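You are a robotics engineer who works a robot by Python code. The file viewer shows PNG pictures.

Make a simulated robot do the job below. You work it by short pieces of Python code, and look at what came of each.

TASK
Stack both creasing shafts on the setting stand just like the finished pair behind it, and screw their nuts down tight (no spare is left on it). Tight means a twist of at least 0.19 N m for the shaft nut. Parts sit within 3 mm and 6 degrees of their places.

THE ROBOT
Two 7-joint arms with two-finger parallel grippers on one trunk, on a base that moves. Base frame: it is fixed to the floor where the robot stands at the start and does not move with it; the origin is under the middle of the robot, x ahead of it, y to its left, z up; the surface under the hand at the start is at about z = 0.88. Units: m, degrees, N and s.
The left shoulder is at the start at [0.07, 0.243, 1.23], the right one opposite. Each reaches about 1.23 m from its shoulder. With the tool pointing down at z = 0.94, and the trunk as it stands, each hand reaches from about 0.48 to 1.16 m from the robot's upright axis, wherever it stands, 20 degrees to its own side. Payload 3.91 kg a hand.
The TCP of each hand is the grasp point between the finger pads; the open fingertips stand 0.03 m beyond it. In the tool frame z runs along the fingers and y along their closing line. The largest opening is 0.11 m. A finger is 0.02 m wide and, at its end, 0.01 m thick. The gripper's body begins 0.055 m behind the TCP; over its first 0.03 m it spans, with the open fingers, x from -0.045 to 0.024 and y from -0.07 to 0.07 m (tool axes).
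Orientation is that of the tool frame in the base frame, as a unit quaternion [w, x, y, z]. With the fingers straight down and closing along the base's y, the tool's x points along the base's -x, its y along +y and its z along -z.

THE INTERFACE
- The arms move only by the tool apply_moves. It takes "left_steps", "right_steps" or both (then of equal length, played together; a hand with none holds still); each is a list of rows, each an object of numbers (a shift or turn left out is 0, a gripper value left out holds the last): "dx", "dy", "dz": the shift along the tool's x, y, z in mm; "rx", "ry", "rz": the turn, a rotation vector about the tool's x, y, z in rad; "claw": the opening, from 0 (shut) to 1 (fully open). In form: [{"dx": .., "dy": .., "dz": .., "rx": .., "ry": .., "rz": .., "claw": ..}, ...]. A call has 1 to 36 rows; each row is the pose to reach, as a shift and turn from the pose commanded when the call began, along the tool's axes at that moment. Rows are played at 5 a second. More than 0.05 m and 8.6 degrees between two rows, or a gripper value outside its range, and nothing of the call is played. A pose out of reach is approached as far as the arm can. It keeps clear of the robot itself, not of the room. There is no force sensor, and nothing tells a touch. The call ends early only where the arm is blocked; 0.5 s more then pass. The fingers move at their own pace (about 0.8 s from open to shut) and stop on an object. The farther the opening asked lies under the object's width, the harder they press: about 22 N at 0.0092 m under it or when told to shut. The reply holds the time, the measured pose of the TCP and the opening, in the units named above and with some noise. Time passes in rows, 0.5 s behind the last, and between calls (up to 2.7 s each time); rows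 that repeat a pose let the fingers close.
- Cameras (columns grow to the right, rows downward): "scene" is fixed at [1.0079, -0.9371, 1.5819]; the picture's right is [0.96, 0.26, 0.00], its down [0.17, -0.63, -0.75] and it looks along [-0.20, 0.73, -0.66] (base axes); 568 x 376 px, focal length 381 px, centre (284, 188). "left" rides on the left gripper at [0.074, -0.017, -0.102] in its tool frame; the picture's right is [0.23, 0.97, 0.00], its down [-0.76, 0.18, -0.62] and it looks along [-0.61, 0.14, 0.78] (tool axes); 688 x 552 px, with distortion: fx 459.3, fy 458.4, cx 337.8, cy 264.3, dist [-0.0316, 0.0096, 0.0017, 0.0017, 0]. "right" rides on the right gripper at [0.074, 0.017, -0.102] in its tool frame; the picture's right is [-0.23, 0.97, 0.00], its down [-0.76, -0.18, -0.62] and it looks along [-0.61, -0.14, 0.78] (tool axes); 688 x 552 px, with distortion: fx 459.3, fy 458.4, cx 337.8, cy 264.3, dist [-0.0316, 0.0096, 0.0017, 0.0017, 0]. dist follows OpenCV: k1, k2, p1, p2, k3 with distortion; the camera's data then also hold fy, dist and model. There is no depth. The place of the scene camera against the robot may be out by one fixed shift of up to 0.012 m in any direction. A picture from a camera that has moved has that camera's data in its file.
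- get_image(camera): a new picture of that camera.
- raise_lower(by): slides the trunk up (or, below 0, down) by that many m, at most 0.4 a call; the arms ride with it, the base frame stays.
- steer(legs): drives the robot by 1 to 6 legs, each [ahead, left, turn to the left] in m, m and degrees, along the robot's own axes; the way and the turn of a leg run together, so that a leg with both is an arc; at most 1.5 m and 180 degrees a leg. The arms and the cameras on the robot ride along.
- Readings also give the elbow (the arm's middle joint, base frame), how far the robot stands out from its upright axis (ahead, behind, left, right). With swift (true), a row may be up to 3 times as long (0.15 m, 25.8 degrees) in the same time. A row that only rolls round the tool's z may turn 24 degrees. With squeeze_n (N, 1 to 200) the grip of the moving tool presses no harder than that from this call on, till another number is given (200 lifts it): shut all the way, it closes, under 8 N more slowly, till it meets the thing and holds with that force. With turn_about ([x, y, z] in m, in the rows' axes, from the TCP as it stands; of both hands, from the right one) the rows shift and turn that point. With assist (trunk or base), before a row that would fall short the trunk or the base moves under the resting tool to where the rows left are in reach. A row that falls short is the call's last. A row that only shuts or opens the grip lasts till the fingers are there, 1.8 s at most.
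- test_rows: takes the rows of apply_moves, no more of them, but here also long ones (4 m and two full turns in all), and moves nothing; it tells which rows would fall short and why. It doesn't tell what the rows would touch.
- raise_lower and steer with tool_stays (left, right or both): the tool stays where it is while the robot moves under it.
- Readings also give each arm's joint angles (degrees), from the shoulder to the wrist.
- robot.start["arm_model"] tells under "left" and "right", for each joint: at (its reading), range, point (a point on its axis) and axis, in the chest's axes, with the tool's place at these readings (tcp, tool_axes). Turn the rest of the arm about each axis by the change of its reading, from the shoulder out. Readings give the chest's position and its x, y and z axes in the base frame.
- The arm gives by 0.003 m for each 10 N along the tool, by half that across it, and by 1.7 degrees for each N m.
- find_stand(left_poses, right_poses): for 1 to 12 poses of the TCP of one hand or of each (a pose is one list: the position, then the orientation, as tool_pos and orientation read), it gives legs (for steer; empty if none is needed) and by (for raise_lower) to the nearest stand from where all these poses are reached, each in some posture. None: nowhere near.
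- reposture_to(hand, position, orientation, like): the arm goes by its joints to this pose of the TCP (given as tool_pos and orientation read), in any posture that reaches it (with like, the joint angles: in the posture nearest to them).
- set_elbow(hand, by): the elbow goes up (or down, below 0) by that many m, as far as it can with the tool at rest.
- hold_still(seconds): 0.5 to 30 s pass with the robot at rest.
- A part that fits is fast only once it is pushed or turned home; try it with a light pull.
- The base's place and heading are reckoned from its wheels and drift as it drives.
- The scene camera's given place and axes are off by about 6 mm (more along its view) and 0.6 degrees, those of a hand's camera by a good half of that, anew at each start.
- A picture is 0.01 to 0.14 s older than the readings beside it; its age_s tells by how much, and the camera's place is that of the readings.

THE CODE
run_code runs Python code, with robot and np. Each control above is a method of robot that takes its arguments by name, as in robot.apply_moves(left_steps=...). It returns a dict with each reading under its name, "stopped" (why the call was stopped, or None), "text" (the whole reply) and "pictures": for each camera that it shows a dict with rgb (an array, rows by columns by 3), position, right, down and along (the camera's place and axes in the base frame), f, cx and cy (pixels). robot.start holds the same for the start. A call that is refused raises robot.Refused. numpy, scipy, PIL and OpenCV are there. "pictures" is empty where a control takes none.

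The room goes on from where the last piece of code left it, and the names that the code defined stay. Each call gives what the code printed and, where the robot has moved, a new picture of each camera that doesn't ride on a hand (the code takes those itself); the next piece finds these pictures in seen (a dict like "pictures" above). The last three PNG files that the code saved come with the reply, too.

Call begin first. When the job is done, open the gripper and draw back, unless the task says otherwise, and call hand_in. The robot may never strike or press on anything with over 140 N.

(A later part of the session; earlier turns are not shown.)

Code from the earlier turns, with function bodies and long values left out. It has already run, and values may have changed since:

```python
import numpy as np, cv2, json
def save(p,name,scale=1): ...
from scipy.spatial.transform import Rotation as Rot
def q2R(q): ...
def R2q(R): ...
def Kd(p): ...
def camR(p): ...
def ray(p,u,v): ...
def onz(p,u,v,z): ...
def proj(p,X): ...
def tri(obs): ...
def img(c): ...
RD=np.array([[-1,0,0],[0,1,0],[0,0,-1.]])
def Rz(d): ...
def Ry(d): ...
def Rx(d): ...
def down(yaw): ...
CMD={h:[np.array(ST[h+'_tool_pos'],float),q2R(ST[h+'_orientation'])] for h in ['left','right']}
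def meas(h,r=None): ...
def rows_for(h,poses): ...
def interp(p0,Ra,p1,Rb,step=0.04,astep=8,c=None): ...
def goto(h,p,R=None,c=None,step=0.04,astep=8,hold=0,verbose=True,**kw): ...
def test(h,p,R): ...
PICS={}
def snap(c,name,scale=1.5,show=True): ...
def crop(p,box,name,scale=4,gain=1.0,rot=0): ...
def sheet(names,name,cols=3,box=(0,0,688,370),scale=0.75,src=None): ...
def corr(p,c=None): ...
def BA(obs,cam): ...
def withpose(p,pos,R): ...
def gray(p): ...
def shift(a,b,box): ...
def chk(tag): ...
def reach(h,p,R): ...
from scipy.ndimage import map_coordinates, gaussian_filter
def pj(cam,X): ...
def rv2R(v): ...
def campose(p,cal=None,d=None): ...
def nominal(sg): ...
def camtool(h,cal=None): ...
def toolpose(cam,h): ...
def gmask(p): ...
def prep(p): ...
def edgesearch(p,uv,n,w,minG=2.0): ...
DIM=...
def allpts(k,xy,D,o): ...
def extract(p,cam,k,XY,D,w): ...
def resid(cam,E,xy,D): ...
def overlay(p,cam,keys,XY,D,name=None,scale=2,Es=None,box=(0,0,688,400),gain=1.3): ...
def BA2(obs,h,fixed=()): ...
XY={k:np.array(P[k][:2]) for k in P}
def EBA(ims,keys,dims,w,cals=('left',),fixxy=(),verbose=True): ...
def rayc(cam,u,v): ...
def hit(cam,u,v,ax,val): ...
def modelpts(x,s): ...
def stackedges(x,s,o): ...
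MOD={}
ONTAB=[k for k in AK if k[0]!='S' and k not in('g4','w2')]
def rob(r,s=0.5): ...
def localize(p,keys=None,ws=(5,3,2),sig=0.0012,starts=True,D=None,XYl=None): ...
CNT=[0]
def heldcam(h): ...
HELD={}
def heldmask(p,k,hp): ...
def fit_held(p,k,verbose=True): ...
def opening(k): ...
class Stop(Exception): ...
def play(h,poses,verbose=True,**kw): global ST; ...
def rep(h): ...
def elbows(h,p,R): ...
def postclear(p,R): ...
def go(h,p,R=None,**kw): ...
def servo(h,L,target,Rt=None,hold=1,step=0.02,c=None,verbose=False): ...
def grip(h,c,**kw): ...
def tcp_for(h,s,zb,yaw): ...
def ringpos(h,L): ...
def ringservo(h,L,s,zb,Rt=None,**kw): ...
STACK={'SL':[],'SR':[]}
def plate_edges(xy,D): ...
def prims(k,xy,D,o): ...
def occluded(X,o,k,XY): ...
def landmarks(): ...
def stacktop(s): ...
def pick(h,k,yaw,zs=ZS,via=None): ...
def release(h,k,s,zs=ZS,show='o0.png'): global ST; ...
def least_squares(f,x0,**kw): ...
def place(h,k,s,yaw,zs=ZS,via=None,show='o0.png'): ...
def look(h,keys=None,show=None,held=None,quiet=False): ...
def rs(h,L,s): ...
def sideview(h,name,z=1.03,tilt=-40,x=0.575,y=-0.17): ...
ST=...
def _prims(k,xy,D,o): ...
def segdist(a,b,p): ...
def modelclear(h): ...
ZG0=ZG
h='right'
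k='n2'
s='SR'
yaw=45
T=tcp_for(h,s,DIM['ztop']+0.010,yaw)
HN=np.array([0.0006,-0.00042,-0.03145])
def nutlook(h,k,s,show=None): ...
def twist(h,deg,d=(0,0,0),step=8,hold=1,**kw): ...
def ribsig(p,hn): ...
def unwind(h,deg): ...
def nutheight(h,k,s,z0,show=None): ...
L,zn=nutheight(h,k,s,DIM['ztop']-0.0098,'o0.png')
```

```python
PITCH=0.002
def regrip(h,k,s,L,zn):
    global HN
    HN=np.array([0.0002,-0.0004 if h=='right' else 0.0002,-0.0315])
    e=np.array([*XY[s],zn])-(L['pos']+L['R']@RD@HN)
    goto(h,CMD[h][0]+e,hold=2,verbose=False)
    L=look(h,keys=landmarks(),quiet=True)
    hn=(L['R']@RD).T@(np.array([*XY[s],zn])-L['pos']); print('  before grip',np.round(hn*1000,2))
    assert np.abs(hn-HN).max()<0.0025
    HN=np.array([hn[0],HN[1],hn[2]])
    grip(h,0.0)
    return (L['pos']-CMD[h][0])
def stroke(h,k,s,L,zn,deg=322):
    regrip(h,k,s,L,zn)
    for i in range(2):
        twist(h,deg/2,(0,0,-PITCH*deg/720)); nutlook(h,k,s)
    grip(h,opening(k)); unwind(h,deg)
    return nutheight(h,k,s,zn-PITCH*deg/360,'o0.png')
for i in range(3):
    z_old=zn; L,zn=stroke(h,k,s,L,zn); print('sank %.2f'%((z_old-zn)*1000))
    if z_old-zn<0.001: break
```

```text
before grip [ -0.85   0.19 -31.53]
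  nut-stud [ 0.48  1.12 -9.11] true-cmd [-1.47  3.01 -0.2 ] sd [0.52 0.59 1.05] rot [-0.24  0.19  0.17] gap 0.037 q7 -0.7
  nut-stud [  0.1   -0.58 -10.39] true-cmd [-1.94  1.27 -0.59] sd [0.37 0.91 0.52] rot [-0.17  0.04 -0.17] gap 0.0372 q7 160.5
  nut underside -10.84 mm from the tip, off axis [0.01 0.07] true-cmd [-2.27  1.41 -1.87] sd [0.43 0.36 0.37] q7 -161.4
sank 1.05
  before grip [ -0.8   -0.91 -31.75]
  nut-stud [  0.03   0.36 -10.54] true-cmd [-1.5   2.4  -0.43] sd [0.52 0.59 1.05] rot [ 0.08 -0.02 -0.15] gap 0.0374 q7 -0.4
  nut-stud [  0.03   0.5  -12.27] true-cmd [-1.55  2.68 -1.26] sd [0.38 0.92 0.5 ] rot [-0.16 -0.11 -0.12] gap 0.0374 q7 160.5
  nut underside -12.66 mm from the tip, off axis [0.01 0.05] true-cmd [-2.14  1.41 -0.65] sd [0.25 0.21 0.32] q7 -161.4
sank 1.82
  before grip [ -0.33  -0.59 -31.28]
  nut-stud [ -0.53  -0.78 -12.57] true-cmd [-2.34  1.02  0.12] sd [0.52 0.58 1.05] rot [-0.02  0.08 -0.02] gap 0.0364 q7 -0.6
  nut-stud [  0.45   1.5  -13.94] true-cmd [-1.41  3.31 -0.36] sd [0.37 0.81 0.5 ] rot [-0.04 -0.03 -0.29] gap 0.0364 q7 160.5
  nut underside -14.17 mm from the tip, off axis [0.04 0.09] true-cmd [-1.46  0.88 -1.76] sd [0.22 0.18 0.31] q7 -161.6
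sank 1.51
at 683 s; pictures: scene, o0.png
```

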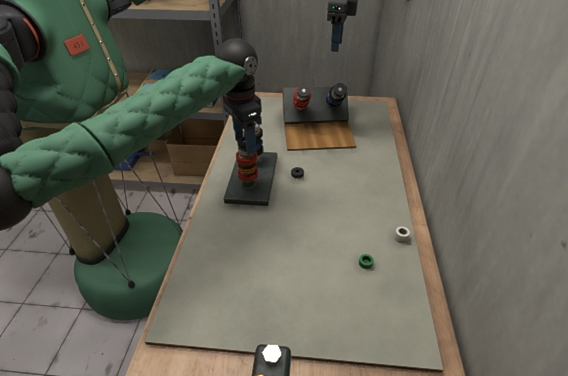

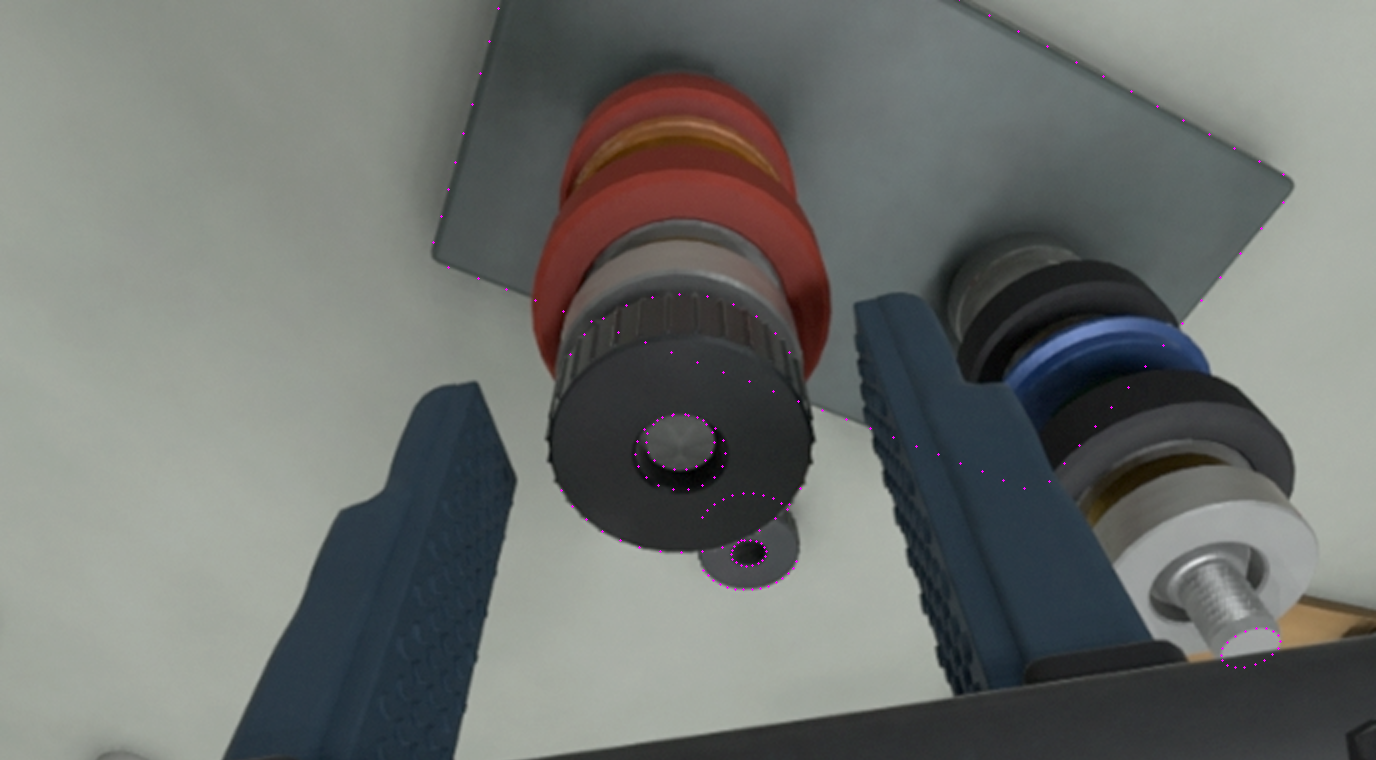

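```python
PITCH=0.00175
def ribshift(pa,pb):
    a,A=ribsig(pa,HN); _,B=ribsig(pb,HN); w=np.hanning(len(a)); A=A*w; B=B*w
    sh=np.arange(-12,13); c=np.array([(A*np.roll(B,-i)).sum() for i in sh])/np.sqrt((A*A).sum()*(B*B).sum()); i=c.argmax()
    off=0 if i in(0,24) else 0.5*(c[i-1]-c[i+1])/(c[i-1]-2*c[i]+c[i+1])
    return round(float((sh[i]+off)*0.5),2),round(float(c[i]),2)
def lag(L): return float(np.degrees(Rot.from_matrix(L['R']@CMD[h][1].T).as_rotvec())[2])
def steps(h,k,s,n,deg,stop=0.8):
    L,e=nutlook(h,k,s); tot=0
    for i in range(n):
        twist(h,deg,(0,0,-PITCH*deg/360),hold=2); tot+=deg
        L2,e=nutlook(h,k,s); print('    turned',tot,'lag %.2f'%lag(L2),'ribs',ribshift(L['p'],L2['p'])); L=L2
        if lag(L)>stop: break
    return L,tot
regrip(h,k,s,L,zn)
L,tot=steps(h,k,s,8,40)
```

```text
before grip [  0.39  -0.28 -30.94]
  nut-stud [  0.32   0.19 -13.65] true-cmd [-1.24  1.06 -1.8 ] sd [0.47 0.36 0.36] rot [-0.22 -0.1  -0.07] gap 0.0371 q7 -161.3
  nut-stud [  0.12   0.11 -14.09] true-cmd [-1.44  0.99 -2.05] sd [0.44 0.37 0.48] rot [-0.24 -0.1  -0.25] gap 0.0371 q7 -121.0
    turned 40 lag -0.25 ribs (-0.81, 0.63)
  nut-stud [  0.03  -0.25 -14.29] true-cmd [-1.45  0.53 -2.05] sd [0.33 0.37 0.29] rot [-0.07  0.06 -0.  ] gap 0.0371 q7 -81.4
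    turned 80 lag -0.00 ribs (-0.46, 0.59)
  nut-stud [  0.05   0.01 -13.83] true-cmd [-1.42  0.78 -1.4 ] sd [0.36 0.61 0.48] rot [-0.03  0.08 -0.28] gap 0.0371 q7 -41.1
    turned 120 lag -0.28 ribs (-2.7, 0.42)
  nut-stud [  0.14  -0.06 -14.15] true-cmd [-1.37  0.61 -1.53] sd [0.52 0.59 1.05] rot [0.16 0.02 0.25] gap 0.0374 q7 -1.8
    turned 160 lag 0.25 ribs (-3.4, 0.32)
  nut-stud [  0.4   -1.04 -12.24] true-cmd [-1.19 -0.29  0.58] sd [0.44 0.39 0.46] rot [-0.01 -0.15  0.13] gap 0.0374 q7 38.1
    turned 200 lag 0.13 ribs (6.0, 0.84)
  nut-stud [ -0.32   0.21 -15.02] true-cmd [-1.85  1.03 -2.  ] sd [0.28 0.33 0.19] rot [-0.12 -0.04  0.45] gap 0.0367 q7 77.9
    turned 240 lag 0.45 ribs (4.98, 0.25)
  nut-stud [ -0.61   0.55 -15.  ] true-cmd [-2.12  1.33 -1.78] sd [0.34 0.43 0.34] rot [-0.06 -0.01  0.55] gap 0.0377 q7 117.8
    turned 280 lag 0.55 ribs (-4.04, 0.28)
  nut-stud [  0.56   0.48 -15.42] true-cmd [-0.94  1.26 -2.01] sd [0.36 0.81 0.48] rot [-0.05  0.02  0.25] gap 0.0377 q7 158.1
    turned 320 lag 0.25 ribs (6.0, 0.89)
at 697 s; pictures: scene
```

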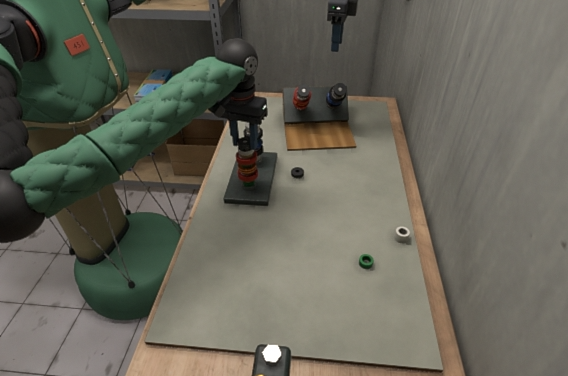

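```python
grip(h,opening(k)); unwind(h,320)
L,zn=nutheight(h,k,s,DIM['ztop']-0.015,'o0.png')
regrip(h,k,s,L,zn)
n0=CNT[0]+1
L,tot=steps(h,k,s,8,3,stop=3)
sheet(['p%d'%i for i in range(n0,CNT[0]+1)],'sheet.png',cols=3,box=(265,135,410,200),scale=3.5,src={'p%d'%i:(255*(PICS['p%d'%i]['rgb']/255.)**0.55).astype(np.uint8) for i in range(n0,CNT[0]+1)})
```

```text
nut underside -14.99 mm from the tip, off axis [0.07 0.07] true-cmd [-3.05  1.38 -1.48] sd [0.23 0.18 0.32] q7 -161.1
  before grip [ -0.63   0.14 -30.91]
  nut-stud [ -0.51  -0.52 -14.6 ] true-cmd [-3.    1.66 -1.68] sd [0.47 0.36 0.37] rot [-0.3  -0.21 -0.14] gap 0.0366 q7 -161.3
  nut-stud [ -0.34  -0.36 -14.49] true-cmd [-2.68  1.83 -1.56] sd [0.47 0.36 0.36] rot [-0.31  0.1   0.81] gap 0.0366 q7 -159.3
    turned 3 lag 0.81 ribs (1.91, 0.81)
  nut-stud [  0.14   0.26 -14.56] true-cmd [-2.29  2.38 -1.61] sd [0.18 0.32 0.17] rot [-0.18 -0.08  0.49] gap 0.0368 q7 -155.9
    turned 6 lag 0.49 ribs (3.8, 0.57)
  nut-stud [ -0.38  -0.5  -14.37] true-cmd [-2.72  1.54 -1.41] sd [0.18 0.32 0.17] rot [-0.04  0.07  0.79] gap 0.0371 q7 -153.2
    turned 9 lag 0.79 ribs (2.55, 0.8)
  nut-stud [ -0.07  -0.03 -14.52] true-cmd [-2.38  2.   -1.53] sd [0.16 0.32 0.17] rot [-0.    0.14  0.81] gap 0.0373 q7 -150.3
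    turned 12 lag 0.81 ribs (3.35, 0.51)
  nut-stud [  0.28   0.22 -14.61] true-cmd [-1.98  2.24 -1.61] sd [0.43 0.34 0.3 ] rot [-0.    0.22  0.36] gap 0.0373 q7 -146.8
    turned 15 lag 0.36 ribs (4.53, 0.67)
  nut-stud [ -0.43  -0.16 -14.51] true-cmd [-2.87  1.89 -1.49] sd [0.55 0.35 0.31] rot [-0.05 -0.11  0.26] gap 0.0374 q7 -143.7
    turned 18 lag 0.26 ribs (2.09, 0.67)
  nut-stud [ -0.21  -0.28 -14.79] true-cmd [-2.58  1.69 -1.76] sd [0.36 0.34 0.32] rot [0.09 0.02 0.19] gap 0.0372 q7 -140.7
    turned 21 lag 0.19 ribs (3.02, 0.88)
  nut-stud [  0.3    0.05 -14.61] true-cmd [-1.98  2.14 -1.57] sd [0.44 0.37 0.39] rot [-0.14  0.18  0.08] gap 0.0371 q7 -137.6
    turned 24 lag 0.08 ribs (3.48, 0.86)
at 711 s; pictures: scene, o0.png, sheet.png
```

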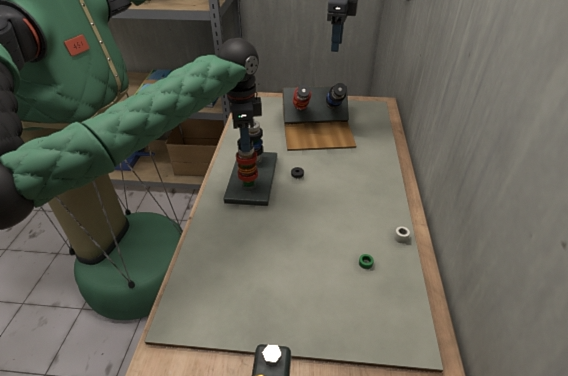

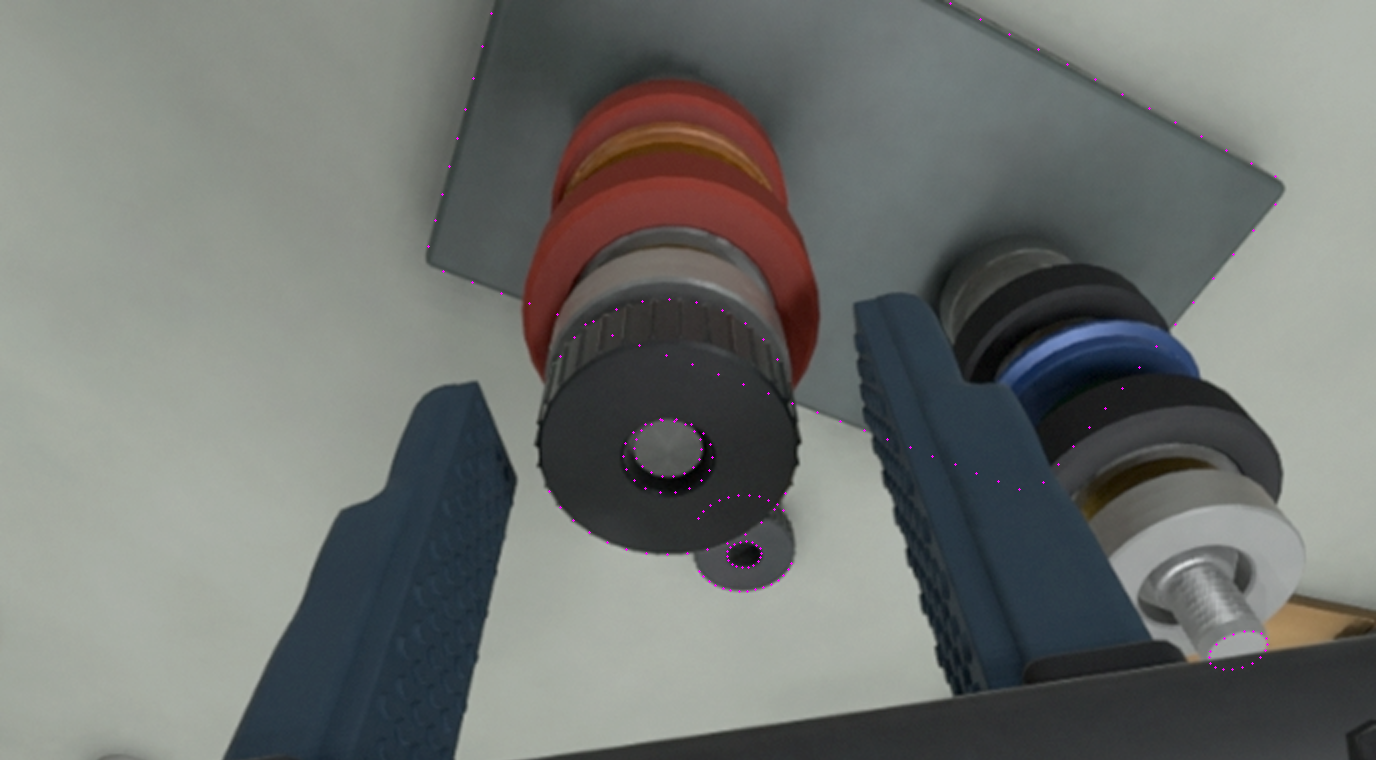

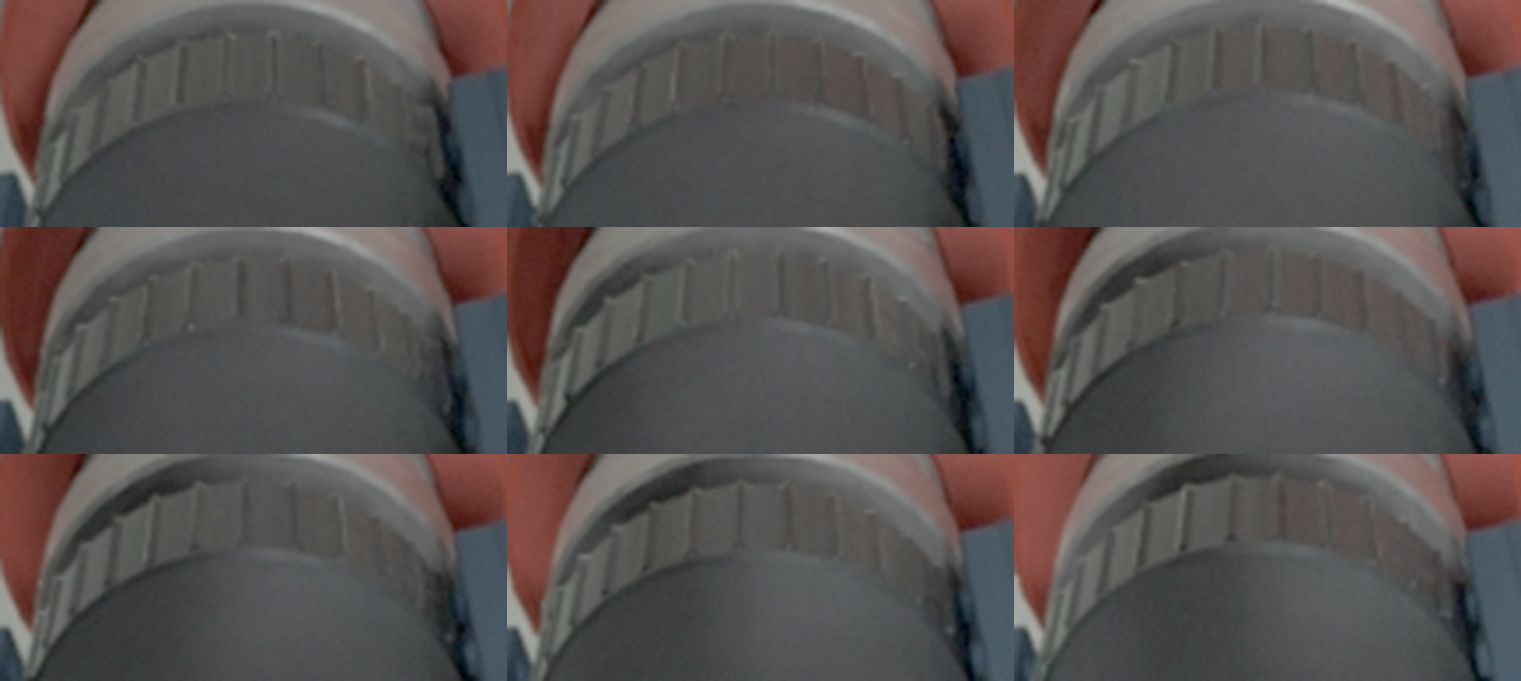

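```python
grip(h,opening(k))
goto(h,[*CMD[h][0][:2],1.13],step=0.02,verbose=False)
go(h,[0.62,-0.20,1.13],down(9),c=1.0,verbose=False)
R=Rz(9)@Ry(-52)@RD
go(h,[0.635,-0.215,1.075],Rz(9)@Ry(-30)@RD,verbose=False)
go(h,[0.632,-0.216,1.035],R,hold=3)
p=snap(h,'sn',show=False)
u,v=pj(campose(p),np.array([*XY['SR'],1.04])).astype(int); print(u,v,campose(p)[0])
crop(p,(u-100,v-90,u+100,v+70),'z1.png',7,1.7,180)
```

```text
right t 716.9 pos [ 0.6307 -0.2167  1.0349] err [-1.3 -0.7 -0.1] gap 0.11 q [66.6, 64.2, -79.6, 141.6, -154.6, 72.9, -105.5] elbow [0.3164, -0.7148, 1.1581] out [0.932, 0.27, 0.584, 0.796]
364 263 [ 0.5078 -0.2201  1.0391]
at 717 s; pictures: scene, z1.png
```

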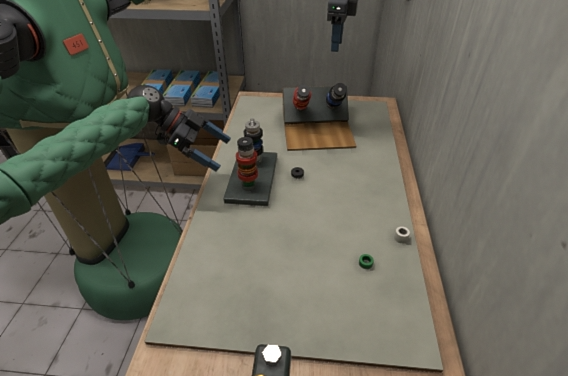

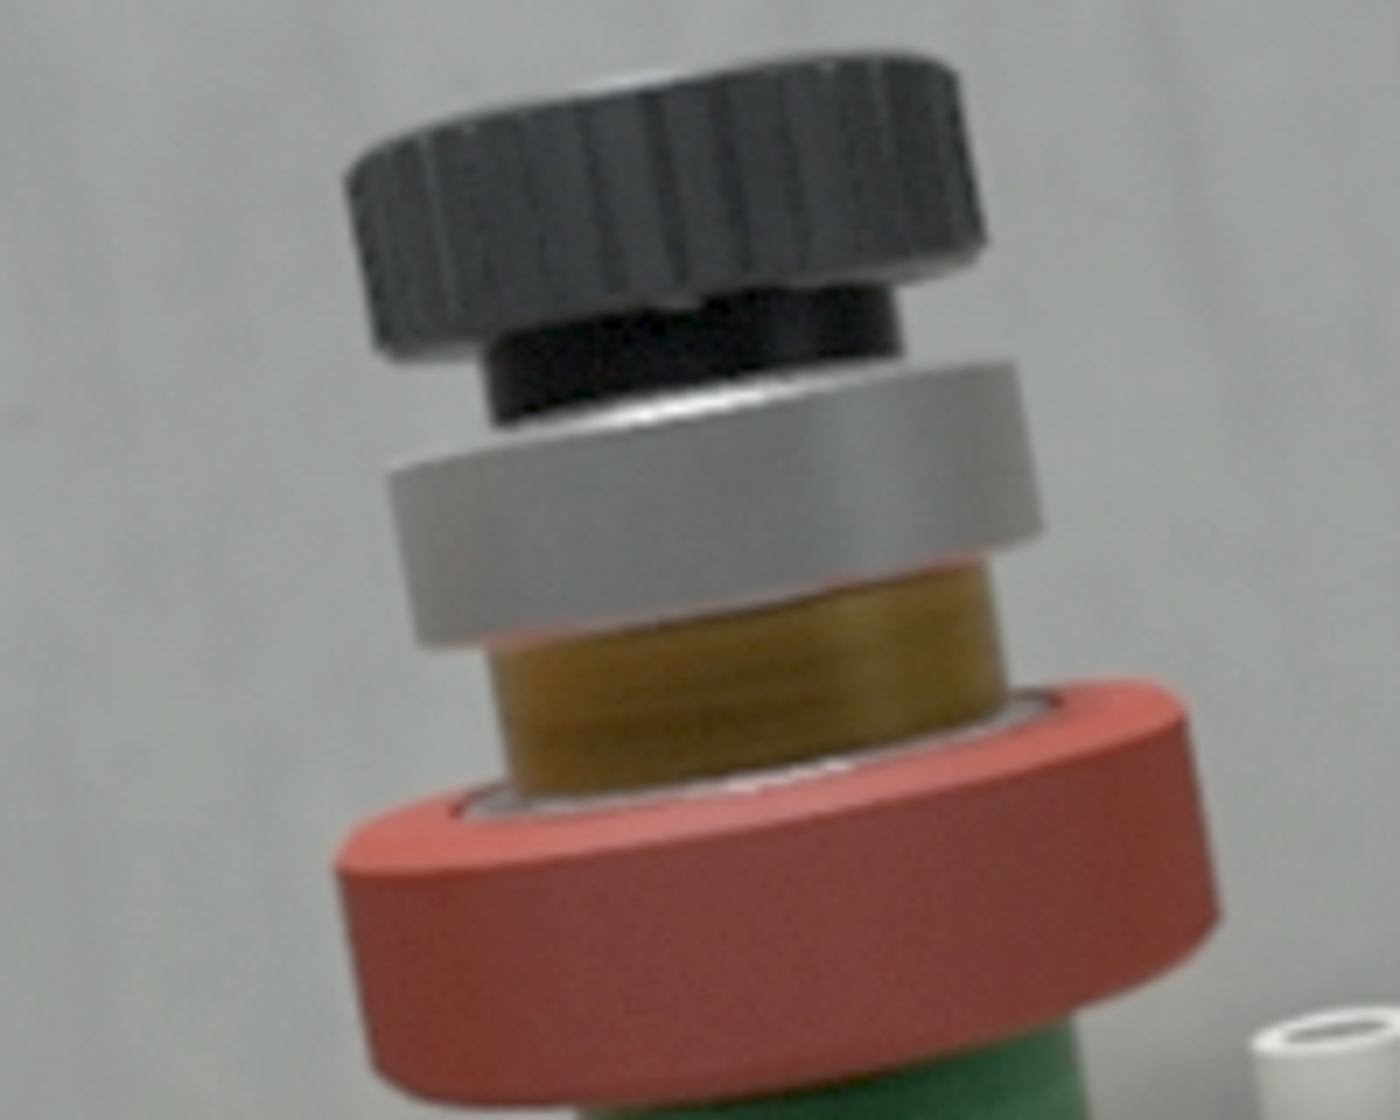

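```python
go('right',[0.62,-0.22,1.09],Rz(9)@Ry(-25)@RD,verbose=False)
go('right',[0.62,-0.25,1.14],down(0),verbose=False)
go('right',[0.66,-0.45,1.14],down(0),verbose=False)
b,ax=modelpts(MOD['SL'],'SL'); ax=(ax+modelpts(MOD['SR'],'SR')[1]); ax/=np.linalg.norm(ax)
tgt=b+ax*0.131; nrm=np.array([0,0,1.])-ax*ax[2]; nrm/=np.linalg.norm(nrm)
yawm=np.degrees(np.arctan2(-nrm[1],-nrm[0])); R=Rz(yawm)@Ry(-15)@RD
pos=tgt+0.205*nrm-R@camtool('left')[0]; print(yawm,pos)
go('left',pos+[0,0,0.08],R,c=1.0)
go('left',pos,R,hold=3,step=0.02)
p=snap('left','mn',show=False)
u,v=pj(campose(p),tgt).astype(int); print(u,v)
crop(p,(u-100,v-90,u+100,v+70),'z1.png',7,1.7,180)
```

```text
-71.57958437711294 [0.8927 0.2002 1.1203]
left t 723.6 pos [0.8912 0.201  1.2028] err [-1.5  0.8  2.5] gap 0.1099 q [101.0, 42.3, -91.4, 87.4, 104.2, -82.1, -26.3] elbow [0.4915, 0.5785, 1.3368] out [0.96, 0.27, 0.662, 0.84]
left t 725.1 pos [0.8919 0.1976 1.1215] err [-0.8 -2.6  1.2] gap 0.1099 q [96.0, 42.8, -92.8, 89.0, 100.6, -77.3, -26.0] elbow [0.4929, 0.5827, 1.3005] out [0.96, 0.27, 0.667, 0.841]
293 192
at 725 s; pictures: scene, z1.png
```

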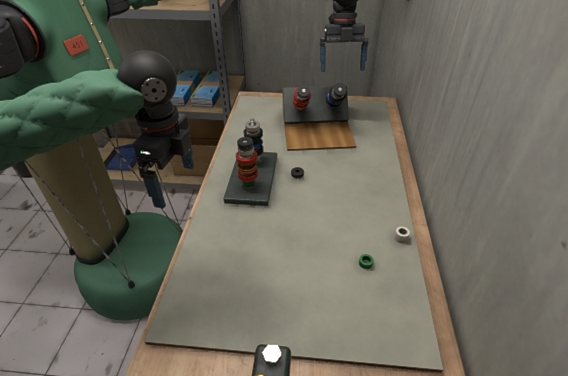

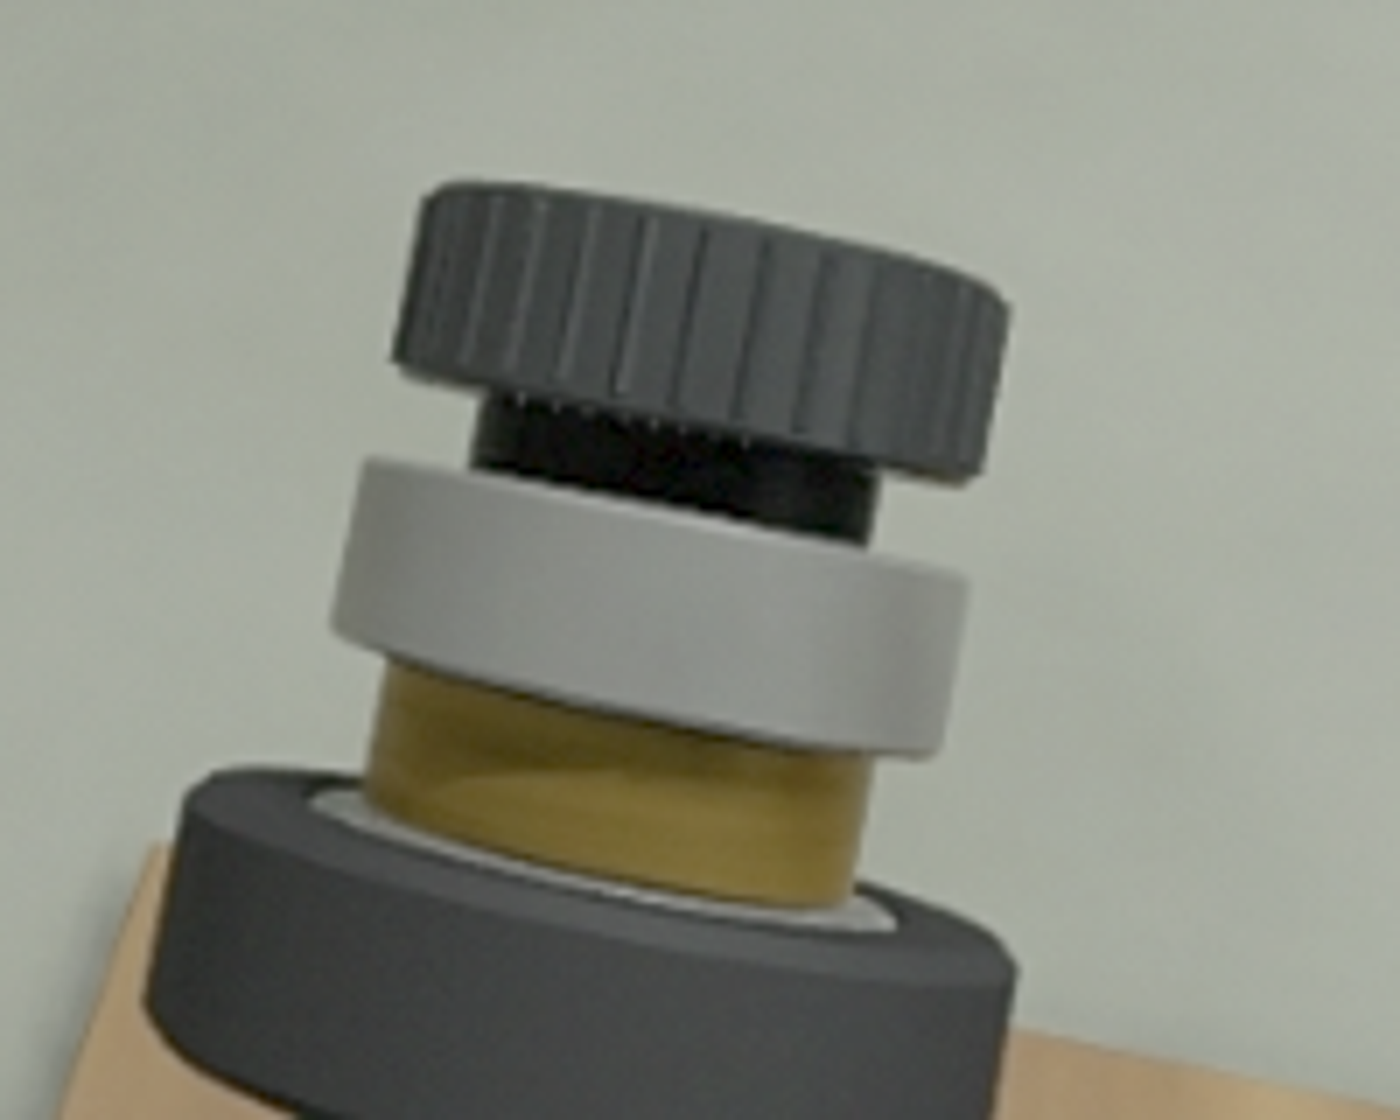

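```python
STACK['SR'].append('n2'); XY['n2']=XY['SR'].copy(); DIM['z0_n2']=DIM['ztop']-0.015
go('left',[0.89,0.19,1.20],CMD['left'][1],verbose=False)
go('left',[0.86,0.0,1.16],down(-120),verbose=False)
ZG=0.9240
pick('left','n1',-170,zs=1.135)
ZG=ZG0
h='left';k='n1';s='SL';yaw=0
T=tcp_for(h,s,DIM['ztop']+0.010,yaw)
go(h,[T[0],T[1],1.135],down(yaw),verbose=False)
goto(h,T,step=0.02,hold=2)
L=look(h,keys=landmarks()+['n2'],held=k,show='o0.png'); e=rs(h,L,s)
```

```text
--- pick n1 left
left t 733.4 pos [ 0.8211 -0.1009  0.9554] err [-1.2 -0.   0.4] gap 0.0565 q [88.6, 15.5, -99.1, 84.6, 88.9, -80.0, -100.8] elbow [0.6029, 0.3508, 1.2384] out [0.918, 0.27, 0.432, 0.843]
 loc: true-cmd [-1.25  0.41 -0.8 ] d [-0.  -0.5 -0.8] sd [0.41 0.28 0.68] med 0.48 n 41 ['n1'] rot [-0.01 -0.21 -0.27]
Traceback (most recent call last):
  File "code70", line 6, in <module>
    pick('left','n1',-170,zs=1.135)
    ~~~~^^^^^^^^^^^^^^^^^^^^^^^^^^^
  File "code37", line 20, in pick
    L=look(h,keys=landmarks()); assert L['info'] and k in L['info']['keys'] and L['info']['med']<0.4
                                       ^^^^^^^^^^^^^^^^^^^^^^^^^^^^^^^^^^^^^^^^^^^^^^^^^^^^^^^^^^^^^
AssertionError
at 733 s; pictures: scene
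```

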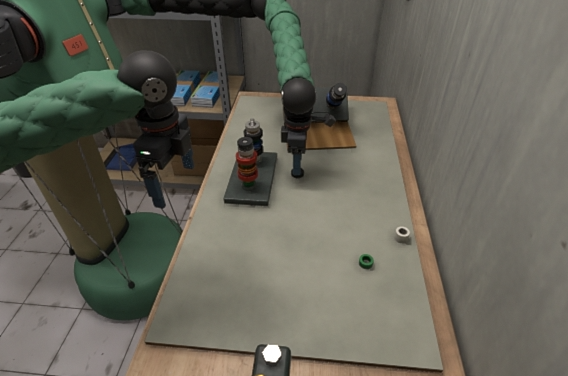

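```python
L=look('left',keys=landmarks(),show='o0.png')
```

```text
loc: true-cmd [-1.24  0.41 -0.8 ] d [-0.  -0.5 -0.8] sd [0.41 0.28 0.69] med 0.54 n 41 ['n1'] rot [-0.01 -0.21 -0.27]
at 733 s; pictures: o0.png
```

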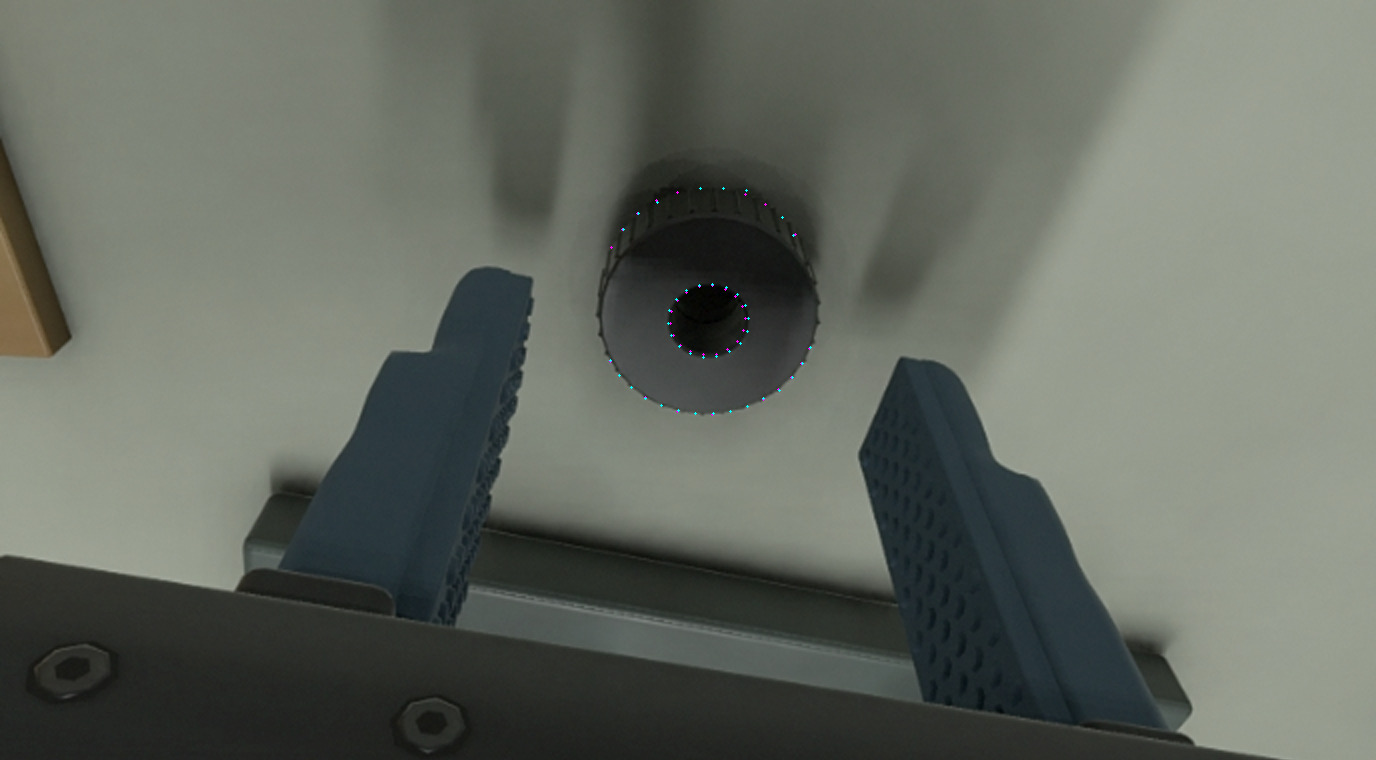

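```python
h='left';k='n1';s='SL';ZGn=0.9240
servo(h,L,[*XY[k],0.927],down(-170),step=0.015,hold=2)
for it in range(4):
    L=look(h,keys=[k],quiet=True); e=L['pos']-[*XY[k],ZGn]; print('  at part',np.round(e*1000,2),'med %.2f'%L['info']['med'])
    if np.hypot(*e[:2])<0.001 and -0.0012<e[2]<0.0008: break
    servo(h,L,[*XY[k],ZGn],hold=2)
L=look(h,keys=[k],quiet=True)
e=(L['R']@RD).T@np.array([*(XY[k]-L['pos'][:2]),DIM['zt']-L['pos'][2]]); HELD[h]=np.array([e[0],0,e[2]])
grip(h,0.0); print(ST[h+'_finger_gap']); ONTAB.remove(k)
goto(h,CMD[h][0]+[0,0,0.03],step=0.015,verbose=False)
go(h,[*CMD[h][0][:2],1.135],verbose=False)
L=look(h,keys=landmarks(),held=k)
yaw=0
T=tcp_for(h,s,DIM['ztop']+0.010,yaw)
go(h,[T[0],T[1],1.135],down(yaw),verbose=False)
goto(h,T,step=0.02,hold=2)
L=look(h,keys=landmarks()+['n2'],held=k,show='o0.png'); e=rs(h,L,s)
```

```text
at part [-1.15  0.19  3.55] med 0.22
  at part [-0.31 -0.96 -0.35] med 0.22
  at part [0.29 0.45 0.2 ] med 0.21
0.0362
 held n1 [  0.73   0.35 -32.  ] med 0.26 n 37 change [ 0.26  0.35 -0.5 ]
 loc: true-cmd [-2.52  1.65  0.69] d [0.1 0.8 0.5] sd [0.67 0.49 0.62] med 0.09 n 16 ['PL'] rot [-0.16 -0.31  0.03]
left t 745.5 pos [ 0.6903 -0.0957  1.1043] err [-1.4 -0.   2.1] gap 0.0362 q [104.9, 20.0, -102.5, 104.8, 101.1, -79.2, 82.3] elbow [0.5765, 0.393, 1.3821] out [0.74, 0.27, 0.466, 0.843]
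 held n1 [  0.85   0.28 -32.12] med 0.22 n 38 change [ 0.12 -0.07 -0.12]
 loc: true-cmd [-1.84 -0.1   1.05] d [-0.3  1.3 -0.1] sd [0.3  0.31 0.25] med 0.30 n 52 ['PL', 'n2'] rot [-0.27 -0.19 -0.2 ]
  ring-shaft [-1.62 -0.32 10.94] sd [0.3  0.31 0.25] med 0.30 held [  0.8   0.3 -32.1]
at 745 s; pictures: scene, o0.png
```

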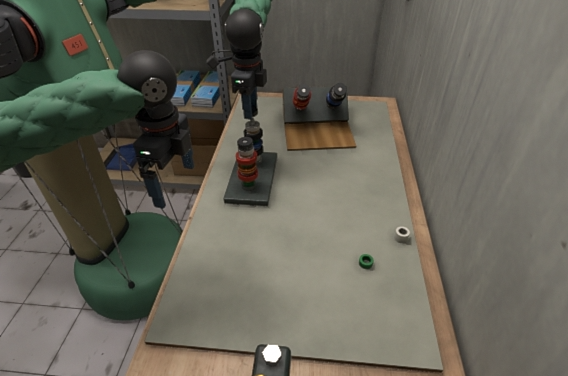

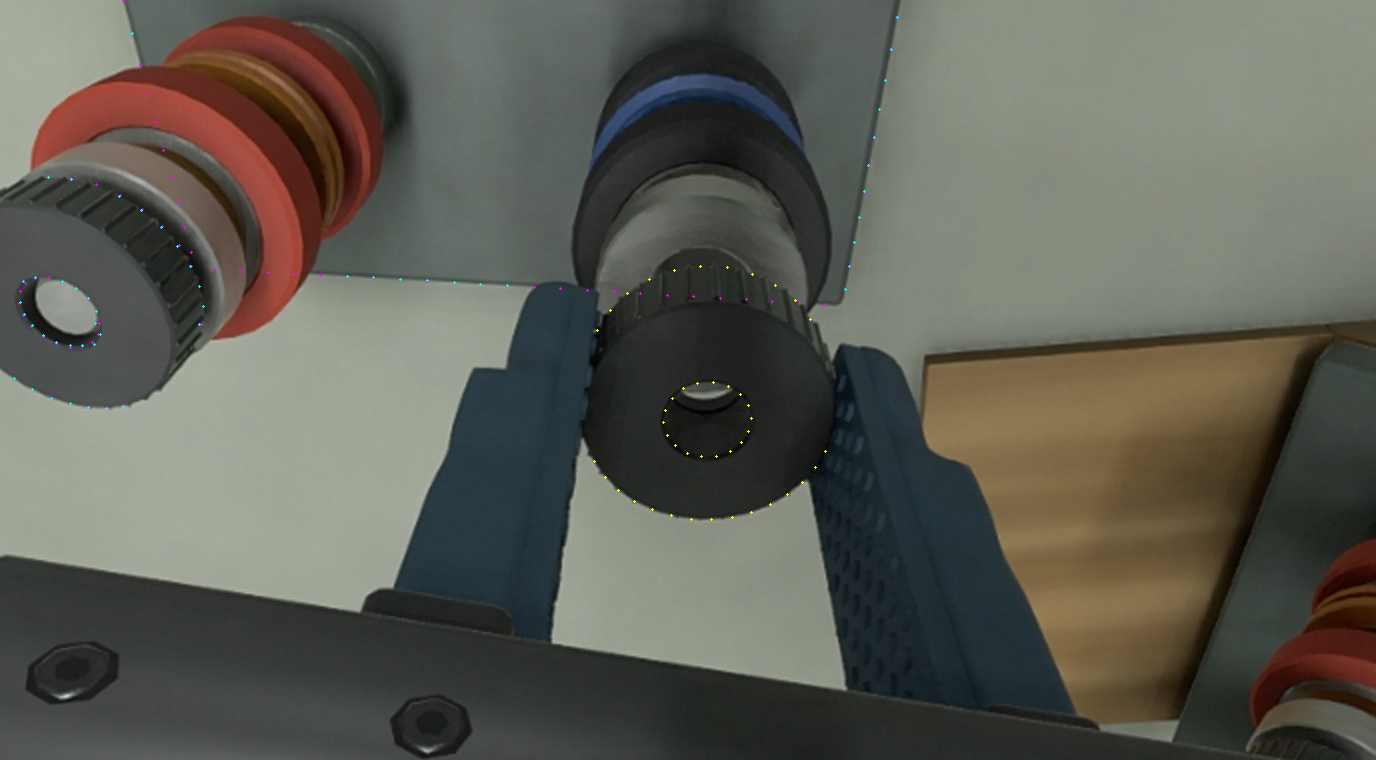

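```python
def landmarks(): return ['PL','SL','SR']+ONTAB+['n2']
HN=np.array([0.0008,0.0003,-0.03205]); HELD[h]=HN.copy(); yaw=-20
ringservo(h,L,s,DIM['ztop']+0.005,down(yaw),hold=2); L,e=nutlook(h,k,s)
for it in range(5):
    if it and np.hypot(*e[:2])<0.6: break
    d=-e/1000*0.8; d[2]=0.002-e[2]/1000
    goto(h,CMD[h][0]+d,hold=2,verbose=False); L,e=nutlook(h,k,s)
base=(L['pos']-CMD[h][0])[2]
for it in range(12):
    d=-e/1000*0.6; d[2]=-0.0015; zp=e[2]
    goto(h,CMD[h][0]+d,hold=2,verbose=False)
    L,e=nutlook(h,k,s,show='o0.png')
    if zp-e[2]<0.25 and (L['pos']-CMD[h][0])[2]-base>0.0012: break
```

```text
nut-stud [-0.51 -1.67  4.33] true-cmd [-2.22 -1.92  0.38] sd [0.28 0.33 0.21] rot [-0.05  0.16 -0.36] gap 0.0362 q7 62.4
  nut-stud [0.36 0.95 2.01] true-cmd [-1.77 -0.62  0.39] sd [0.27 0.32 0.2 ] rot [-0.08  0.14 -0.22] gap 0.0362 q7 62.4
  nut-stud [0.26 0.75 2.09] true-cmd [-1.59 -0.07  0.47] sd [0.28 0.32 0.2 ] rot [-0.06  0.13 -0.22] gap 0.0362 q7 62.4
  nut-stud [0.15 0.4  2.21] true-cmd [-1.5   0.2   0.68] sd [0.27 0.32 0.2 ] rot [-0.1   0.1  -0.22] gap 0.0362 q7 62.4
  nut-stud [-0.82 -0.53  1.19] true-cmd [-2.38 -0.54  1.16] sd [0.27 0.32 0.2 ] rot [-0.02  0.12 -0.16] gap 0.0362 q7 62.5
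  nut-stud [-0.58 -0.6  -0.  ] true-cmd [-2.67 -0.94  1.47] sd [0.28 0.32 0.21] rot [ 0.02  0.05 -0.25] gap 0.0362 q7 62.6
  nut-stud [-0.16  0.2  -3.05] true-cmd [-2.63 -0.44 -0.08] sd [0.27 0.32 0.19] rot [-0.08 -0.02 -0.32] gap 0.0362 q7 62.6
  nut-stud [ 0.3  -0.37 -4.41] true-cmd [-2.2  -0.92  0.07] sd [0.28 0.32 0.21] rot [-0.04  0.1  -0.19] gap 0.0362 q7 62.4
  nut-stud [ 0.28  0.43 -6.21] true-cmd [-2.09 -0.29 -0.24] sd [0.29 0.32 0.21] rot [-0.13  0.02 -0.27] gap 0.0362 q7 62.5
  nut-stud [ 0.13 -0.17 -8.01] true-cmd [-2.11 -0.68 -0.54] sd [0.28 0.32 0.22] rot [-0.04 -0.05 -0.14] gap 0.0362 q7 62.7
  nut-stud [ 0.12 -0.17 -8.02] true-cmd [-2.06 -0.78  0.95] sd [0.29 0.32 0.22] rot [-0.04 -0.08 -0.15] gap 0.0362 q7 62.7
  nut-stud [ 0.29 -0.1  -8.14] true-cmd [-1.83 -0.82  2.34] sd [0.29 0.32 0.22] rot [-0.03 -0.1  -0.14] gap 0.0362 q7 62.7
at 754 s; pictures: scene, o0.png
```

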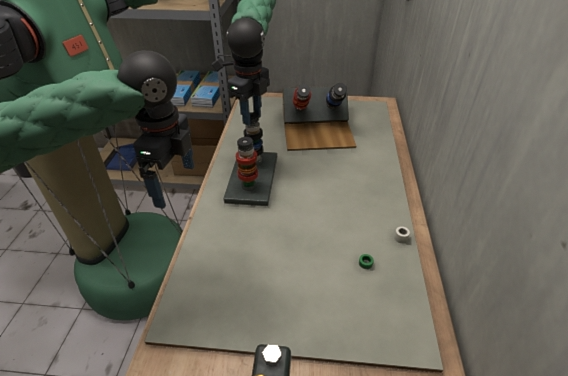

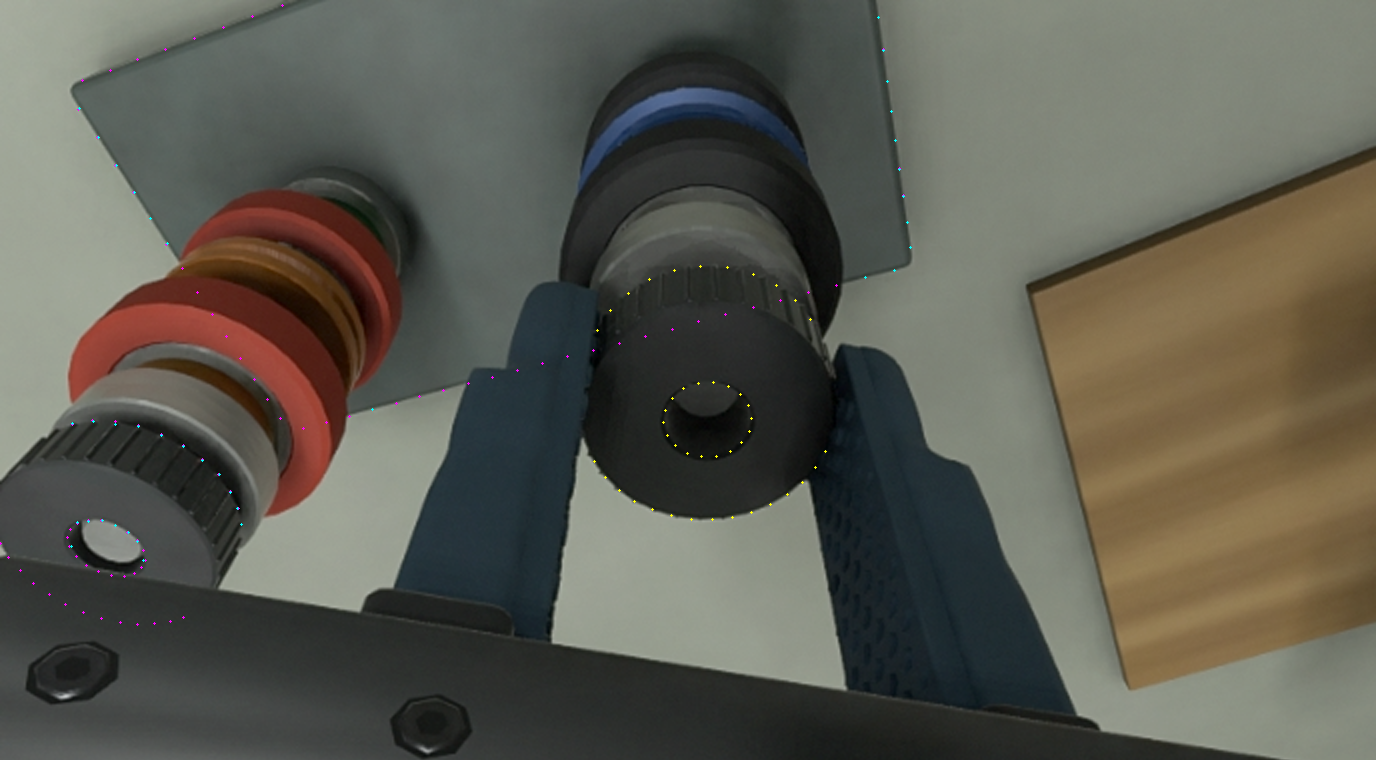

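```python
goto(h,CMD[h][0]+[0,0,0.0013],hold=1,verbose=False)
twist(h,225,(0,0,-PITCH*225/360)); TOT=225
L,e0=nutlook(h,k,s)
goto(h,CMD[h][0]+[0,0,0.0035],hold=2,verbose=False); L,e1=nutlook(h,k,s)
goto(h,CMD[h][0]+[0,0,-0.002],hold=2,verbose=False)
assert abs(e1[2]-e0[2])<0.8
grip(h,opening(k)); unwind(h,225)
L,zn=nutheight(h,k,s,DIM['ztop']-0.0092,'o0.png')
for i in range(4):
    z_old=zn; L,zn=stroke(h,k,s,L,zn,225); TOT+=225; print('total',TOT,'sank %.2f'%((z_old-zn)*1000))
```

```text
nut-stud [-0.3   0.48 -9.63] true-cmd [-2.37 -0.23  0.64] sd [0.37 0.48 0.58] rot [-0.06 -0.01 -0.49] gap 0.0362 q7 -162.0
  nut-stud [-0.23  0.33 -9.33] true-cmd [-2.3  -0.38 -2.56] sd [0.37 0.48 0.57] rot [-0.07 -0.01 -0.53] gap 0.0362 q7 -161.9
  nut underside -8.96 mm from the tip, off axis [0.14 0.13] true-cmd [-2.07  0.72 -0.09] sd [0.29 0.32 0.21] q7 62.8
  before grip [  0.84   1.03 -32.  ]
  nut-stud [ 0.09  0.15 -8.91] true-cmd [-2.41  0.92  1.01] sd [0.37 0.63 0.5 ] rot [ 0.14  0.15 -0.14] gap 0.0374 q7 -49.4
  nut-stud [ 0.16 -0.25 -9.63] true-cmd [-2.42  0.49  0.83] sd [0.37 0.48 0.56] rot [ 0.18  0.03 -0.39] gap 0.0374 q7 -162.1
  nut underside -9.96 mm from the tip, off axis [0.04 0.09] true-cmd [-2.37 -0.51  0.48] sd [0.28 0.32 0.22] q7 62.8
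total 450 sank 1.01
  before grip [  0.09  -0.2  -31.24]
  nut-stud [ -0.45   0.33 -10.8 ] true-cmd [-2.53 -0.38 -0.07] sd [0.37 0.64 0.51] rot [ 0.05  0.13 -0.23] gap 0.0365 q7 -49.3
  nut-stud [ -0.36   0.59 -12.05] true-cmd [-2.54 -0.11 -0.78] sd [0.37 0.47 0.57] rot [ 0.03 -0.04 -0.12] gap 0.0365 q7 -161.6
  nut underside -11.30 mm from the tip, off axis [-0.03  0.05] true-cmd [-1.84 -0.69  0.6 ] sd [0.28 0.32 0.22] q7 62.7
total 675 sank 1.34
  before grip [  0.23   0.33 -31.35]
  nut-stud [ -0.33   0.87 -11.57] true-cmd [-2.22  0.3   0.73] sd [0.37 0.65 0.53] rot [-0.03 -0.02 -0.2 ] gap 0.0378 q7 -49.3
  nut-stud [ -0.07   0.73 -13.26] true-cmd [-1.9   0.2  -0.41] sd [0.37 0.47 0.57] rot [-0.1   0.08 -0.1 ] gap 0.0377 q7 -161.6
  nut underside -12.17 mm from the tip, off axis [0.05 0.1 ] true-cmd [-1.98  0.3   0.1 ] sd [0.25 0.21 0.25] q7 62.7
total 900 sank 0.87
  before grip [  0.33   0.85 -31.11]
  nut-stud [  0.04   0.29 -11.94] true-cmd [-2.06  0.61  0.5 ] sd [0.37 0.64 0.51] rot [ 0.19  0.05 -0.26] gap 0.0363 q7 -49.5
  nut-stud [  0.04  -0.04 -13.18] true-cmd [-2.13  0.35 -0.2 ] sd [0.38 0.47 0.58] rot [ 0.07 -0.06 -0.23] gap 0.0363 q7 -161.8
  nut underside -13.52 mm from the tip, off axis [0.06 0.05] true-cmd [-2.72 -0.03 -0.33] sd [0.24 0.2  0.24] q7 62.8
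total 1125 sank 1.34
at 818 s; pictures: scene, o0.png
```

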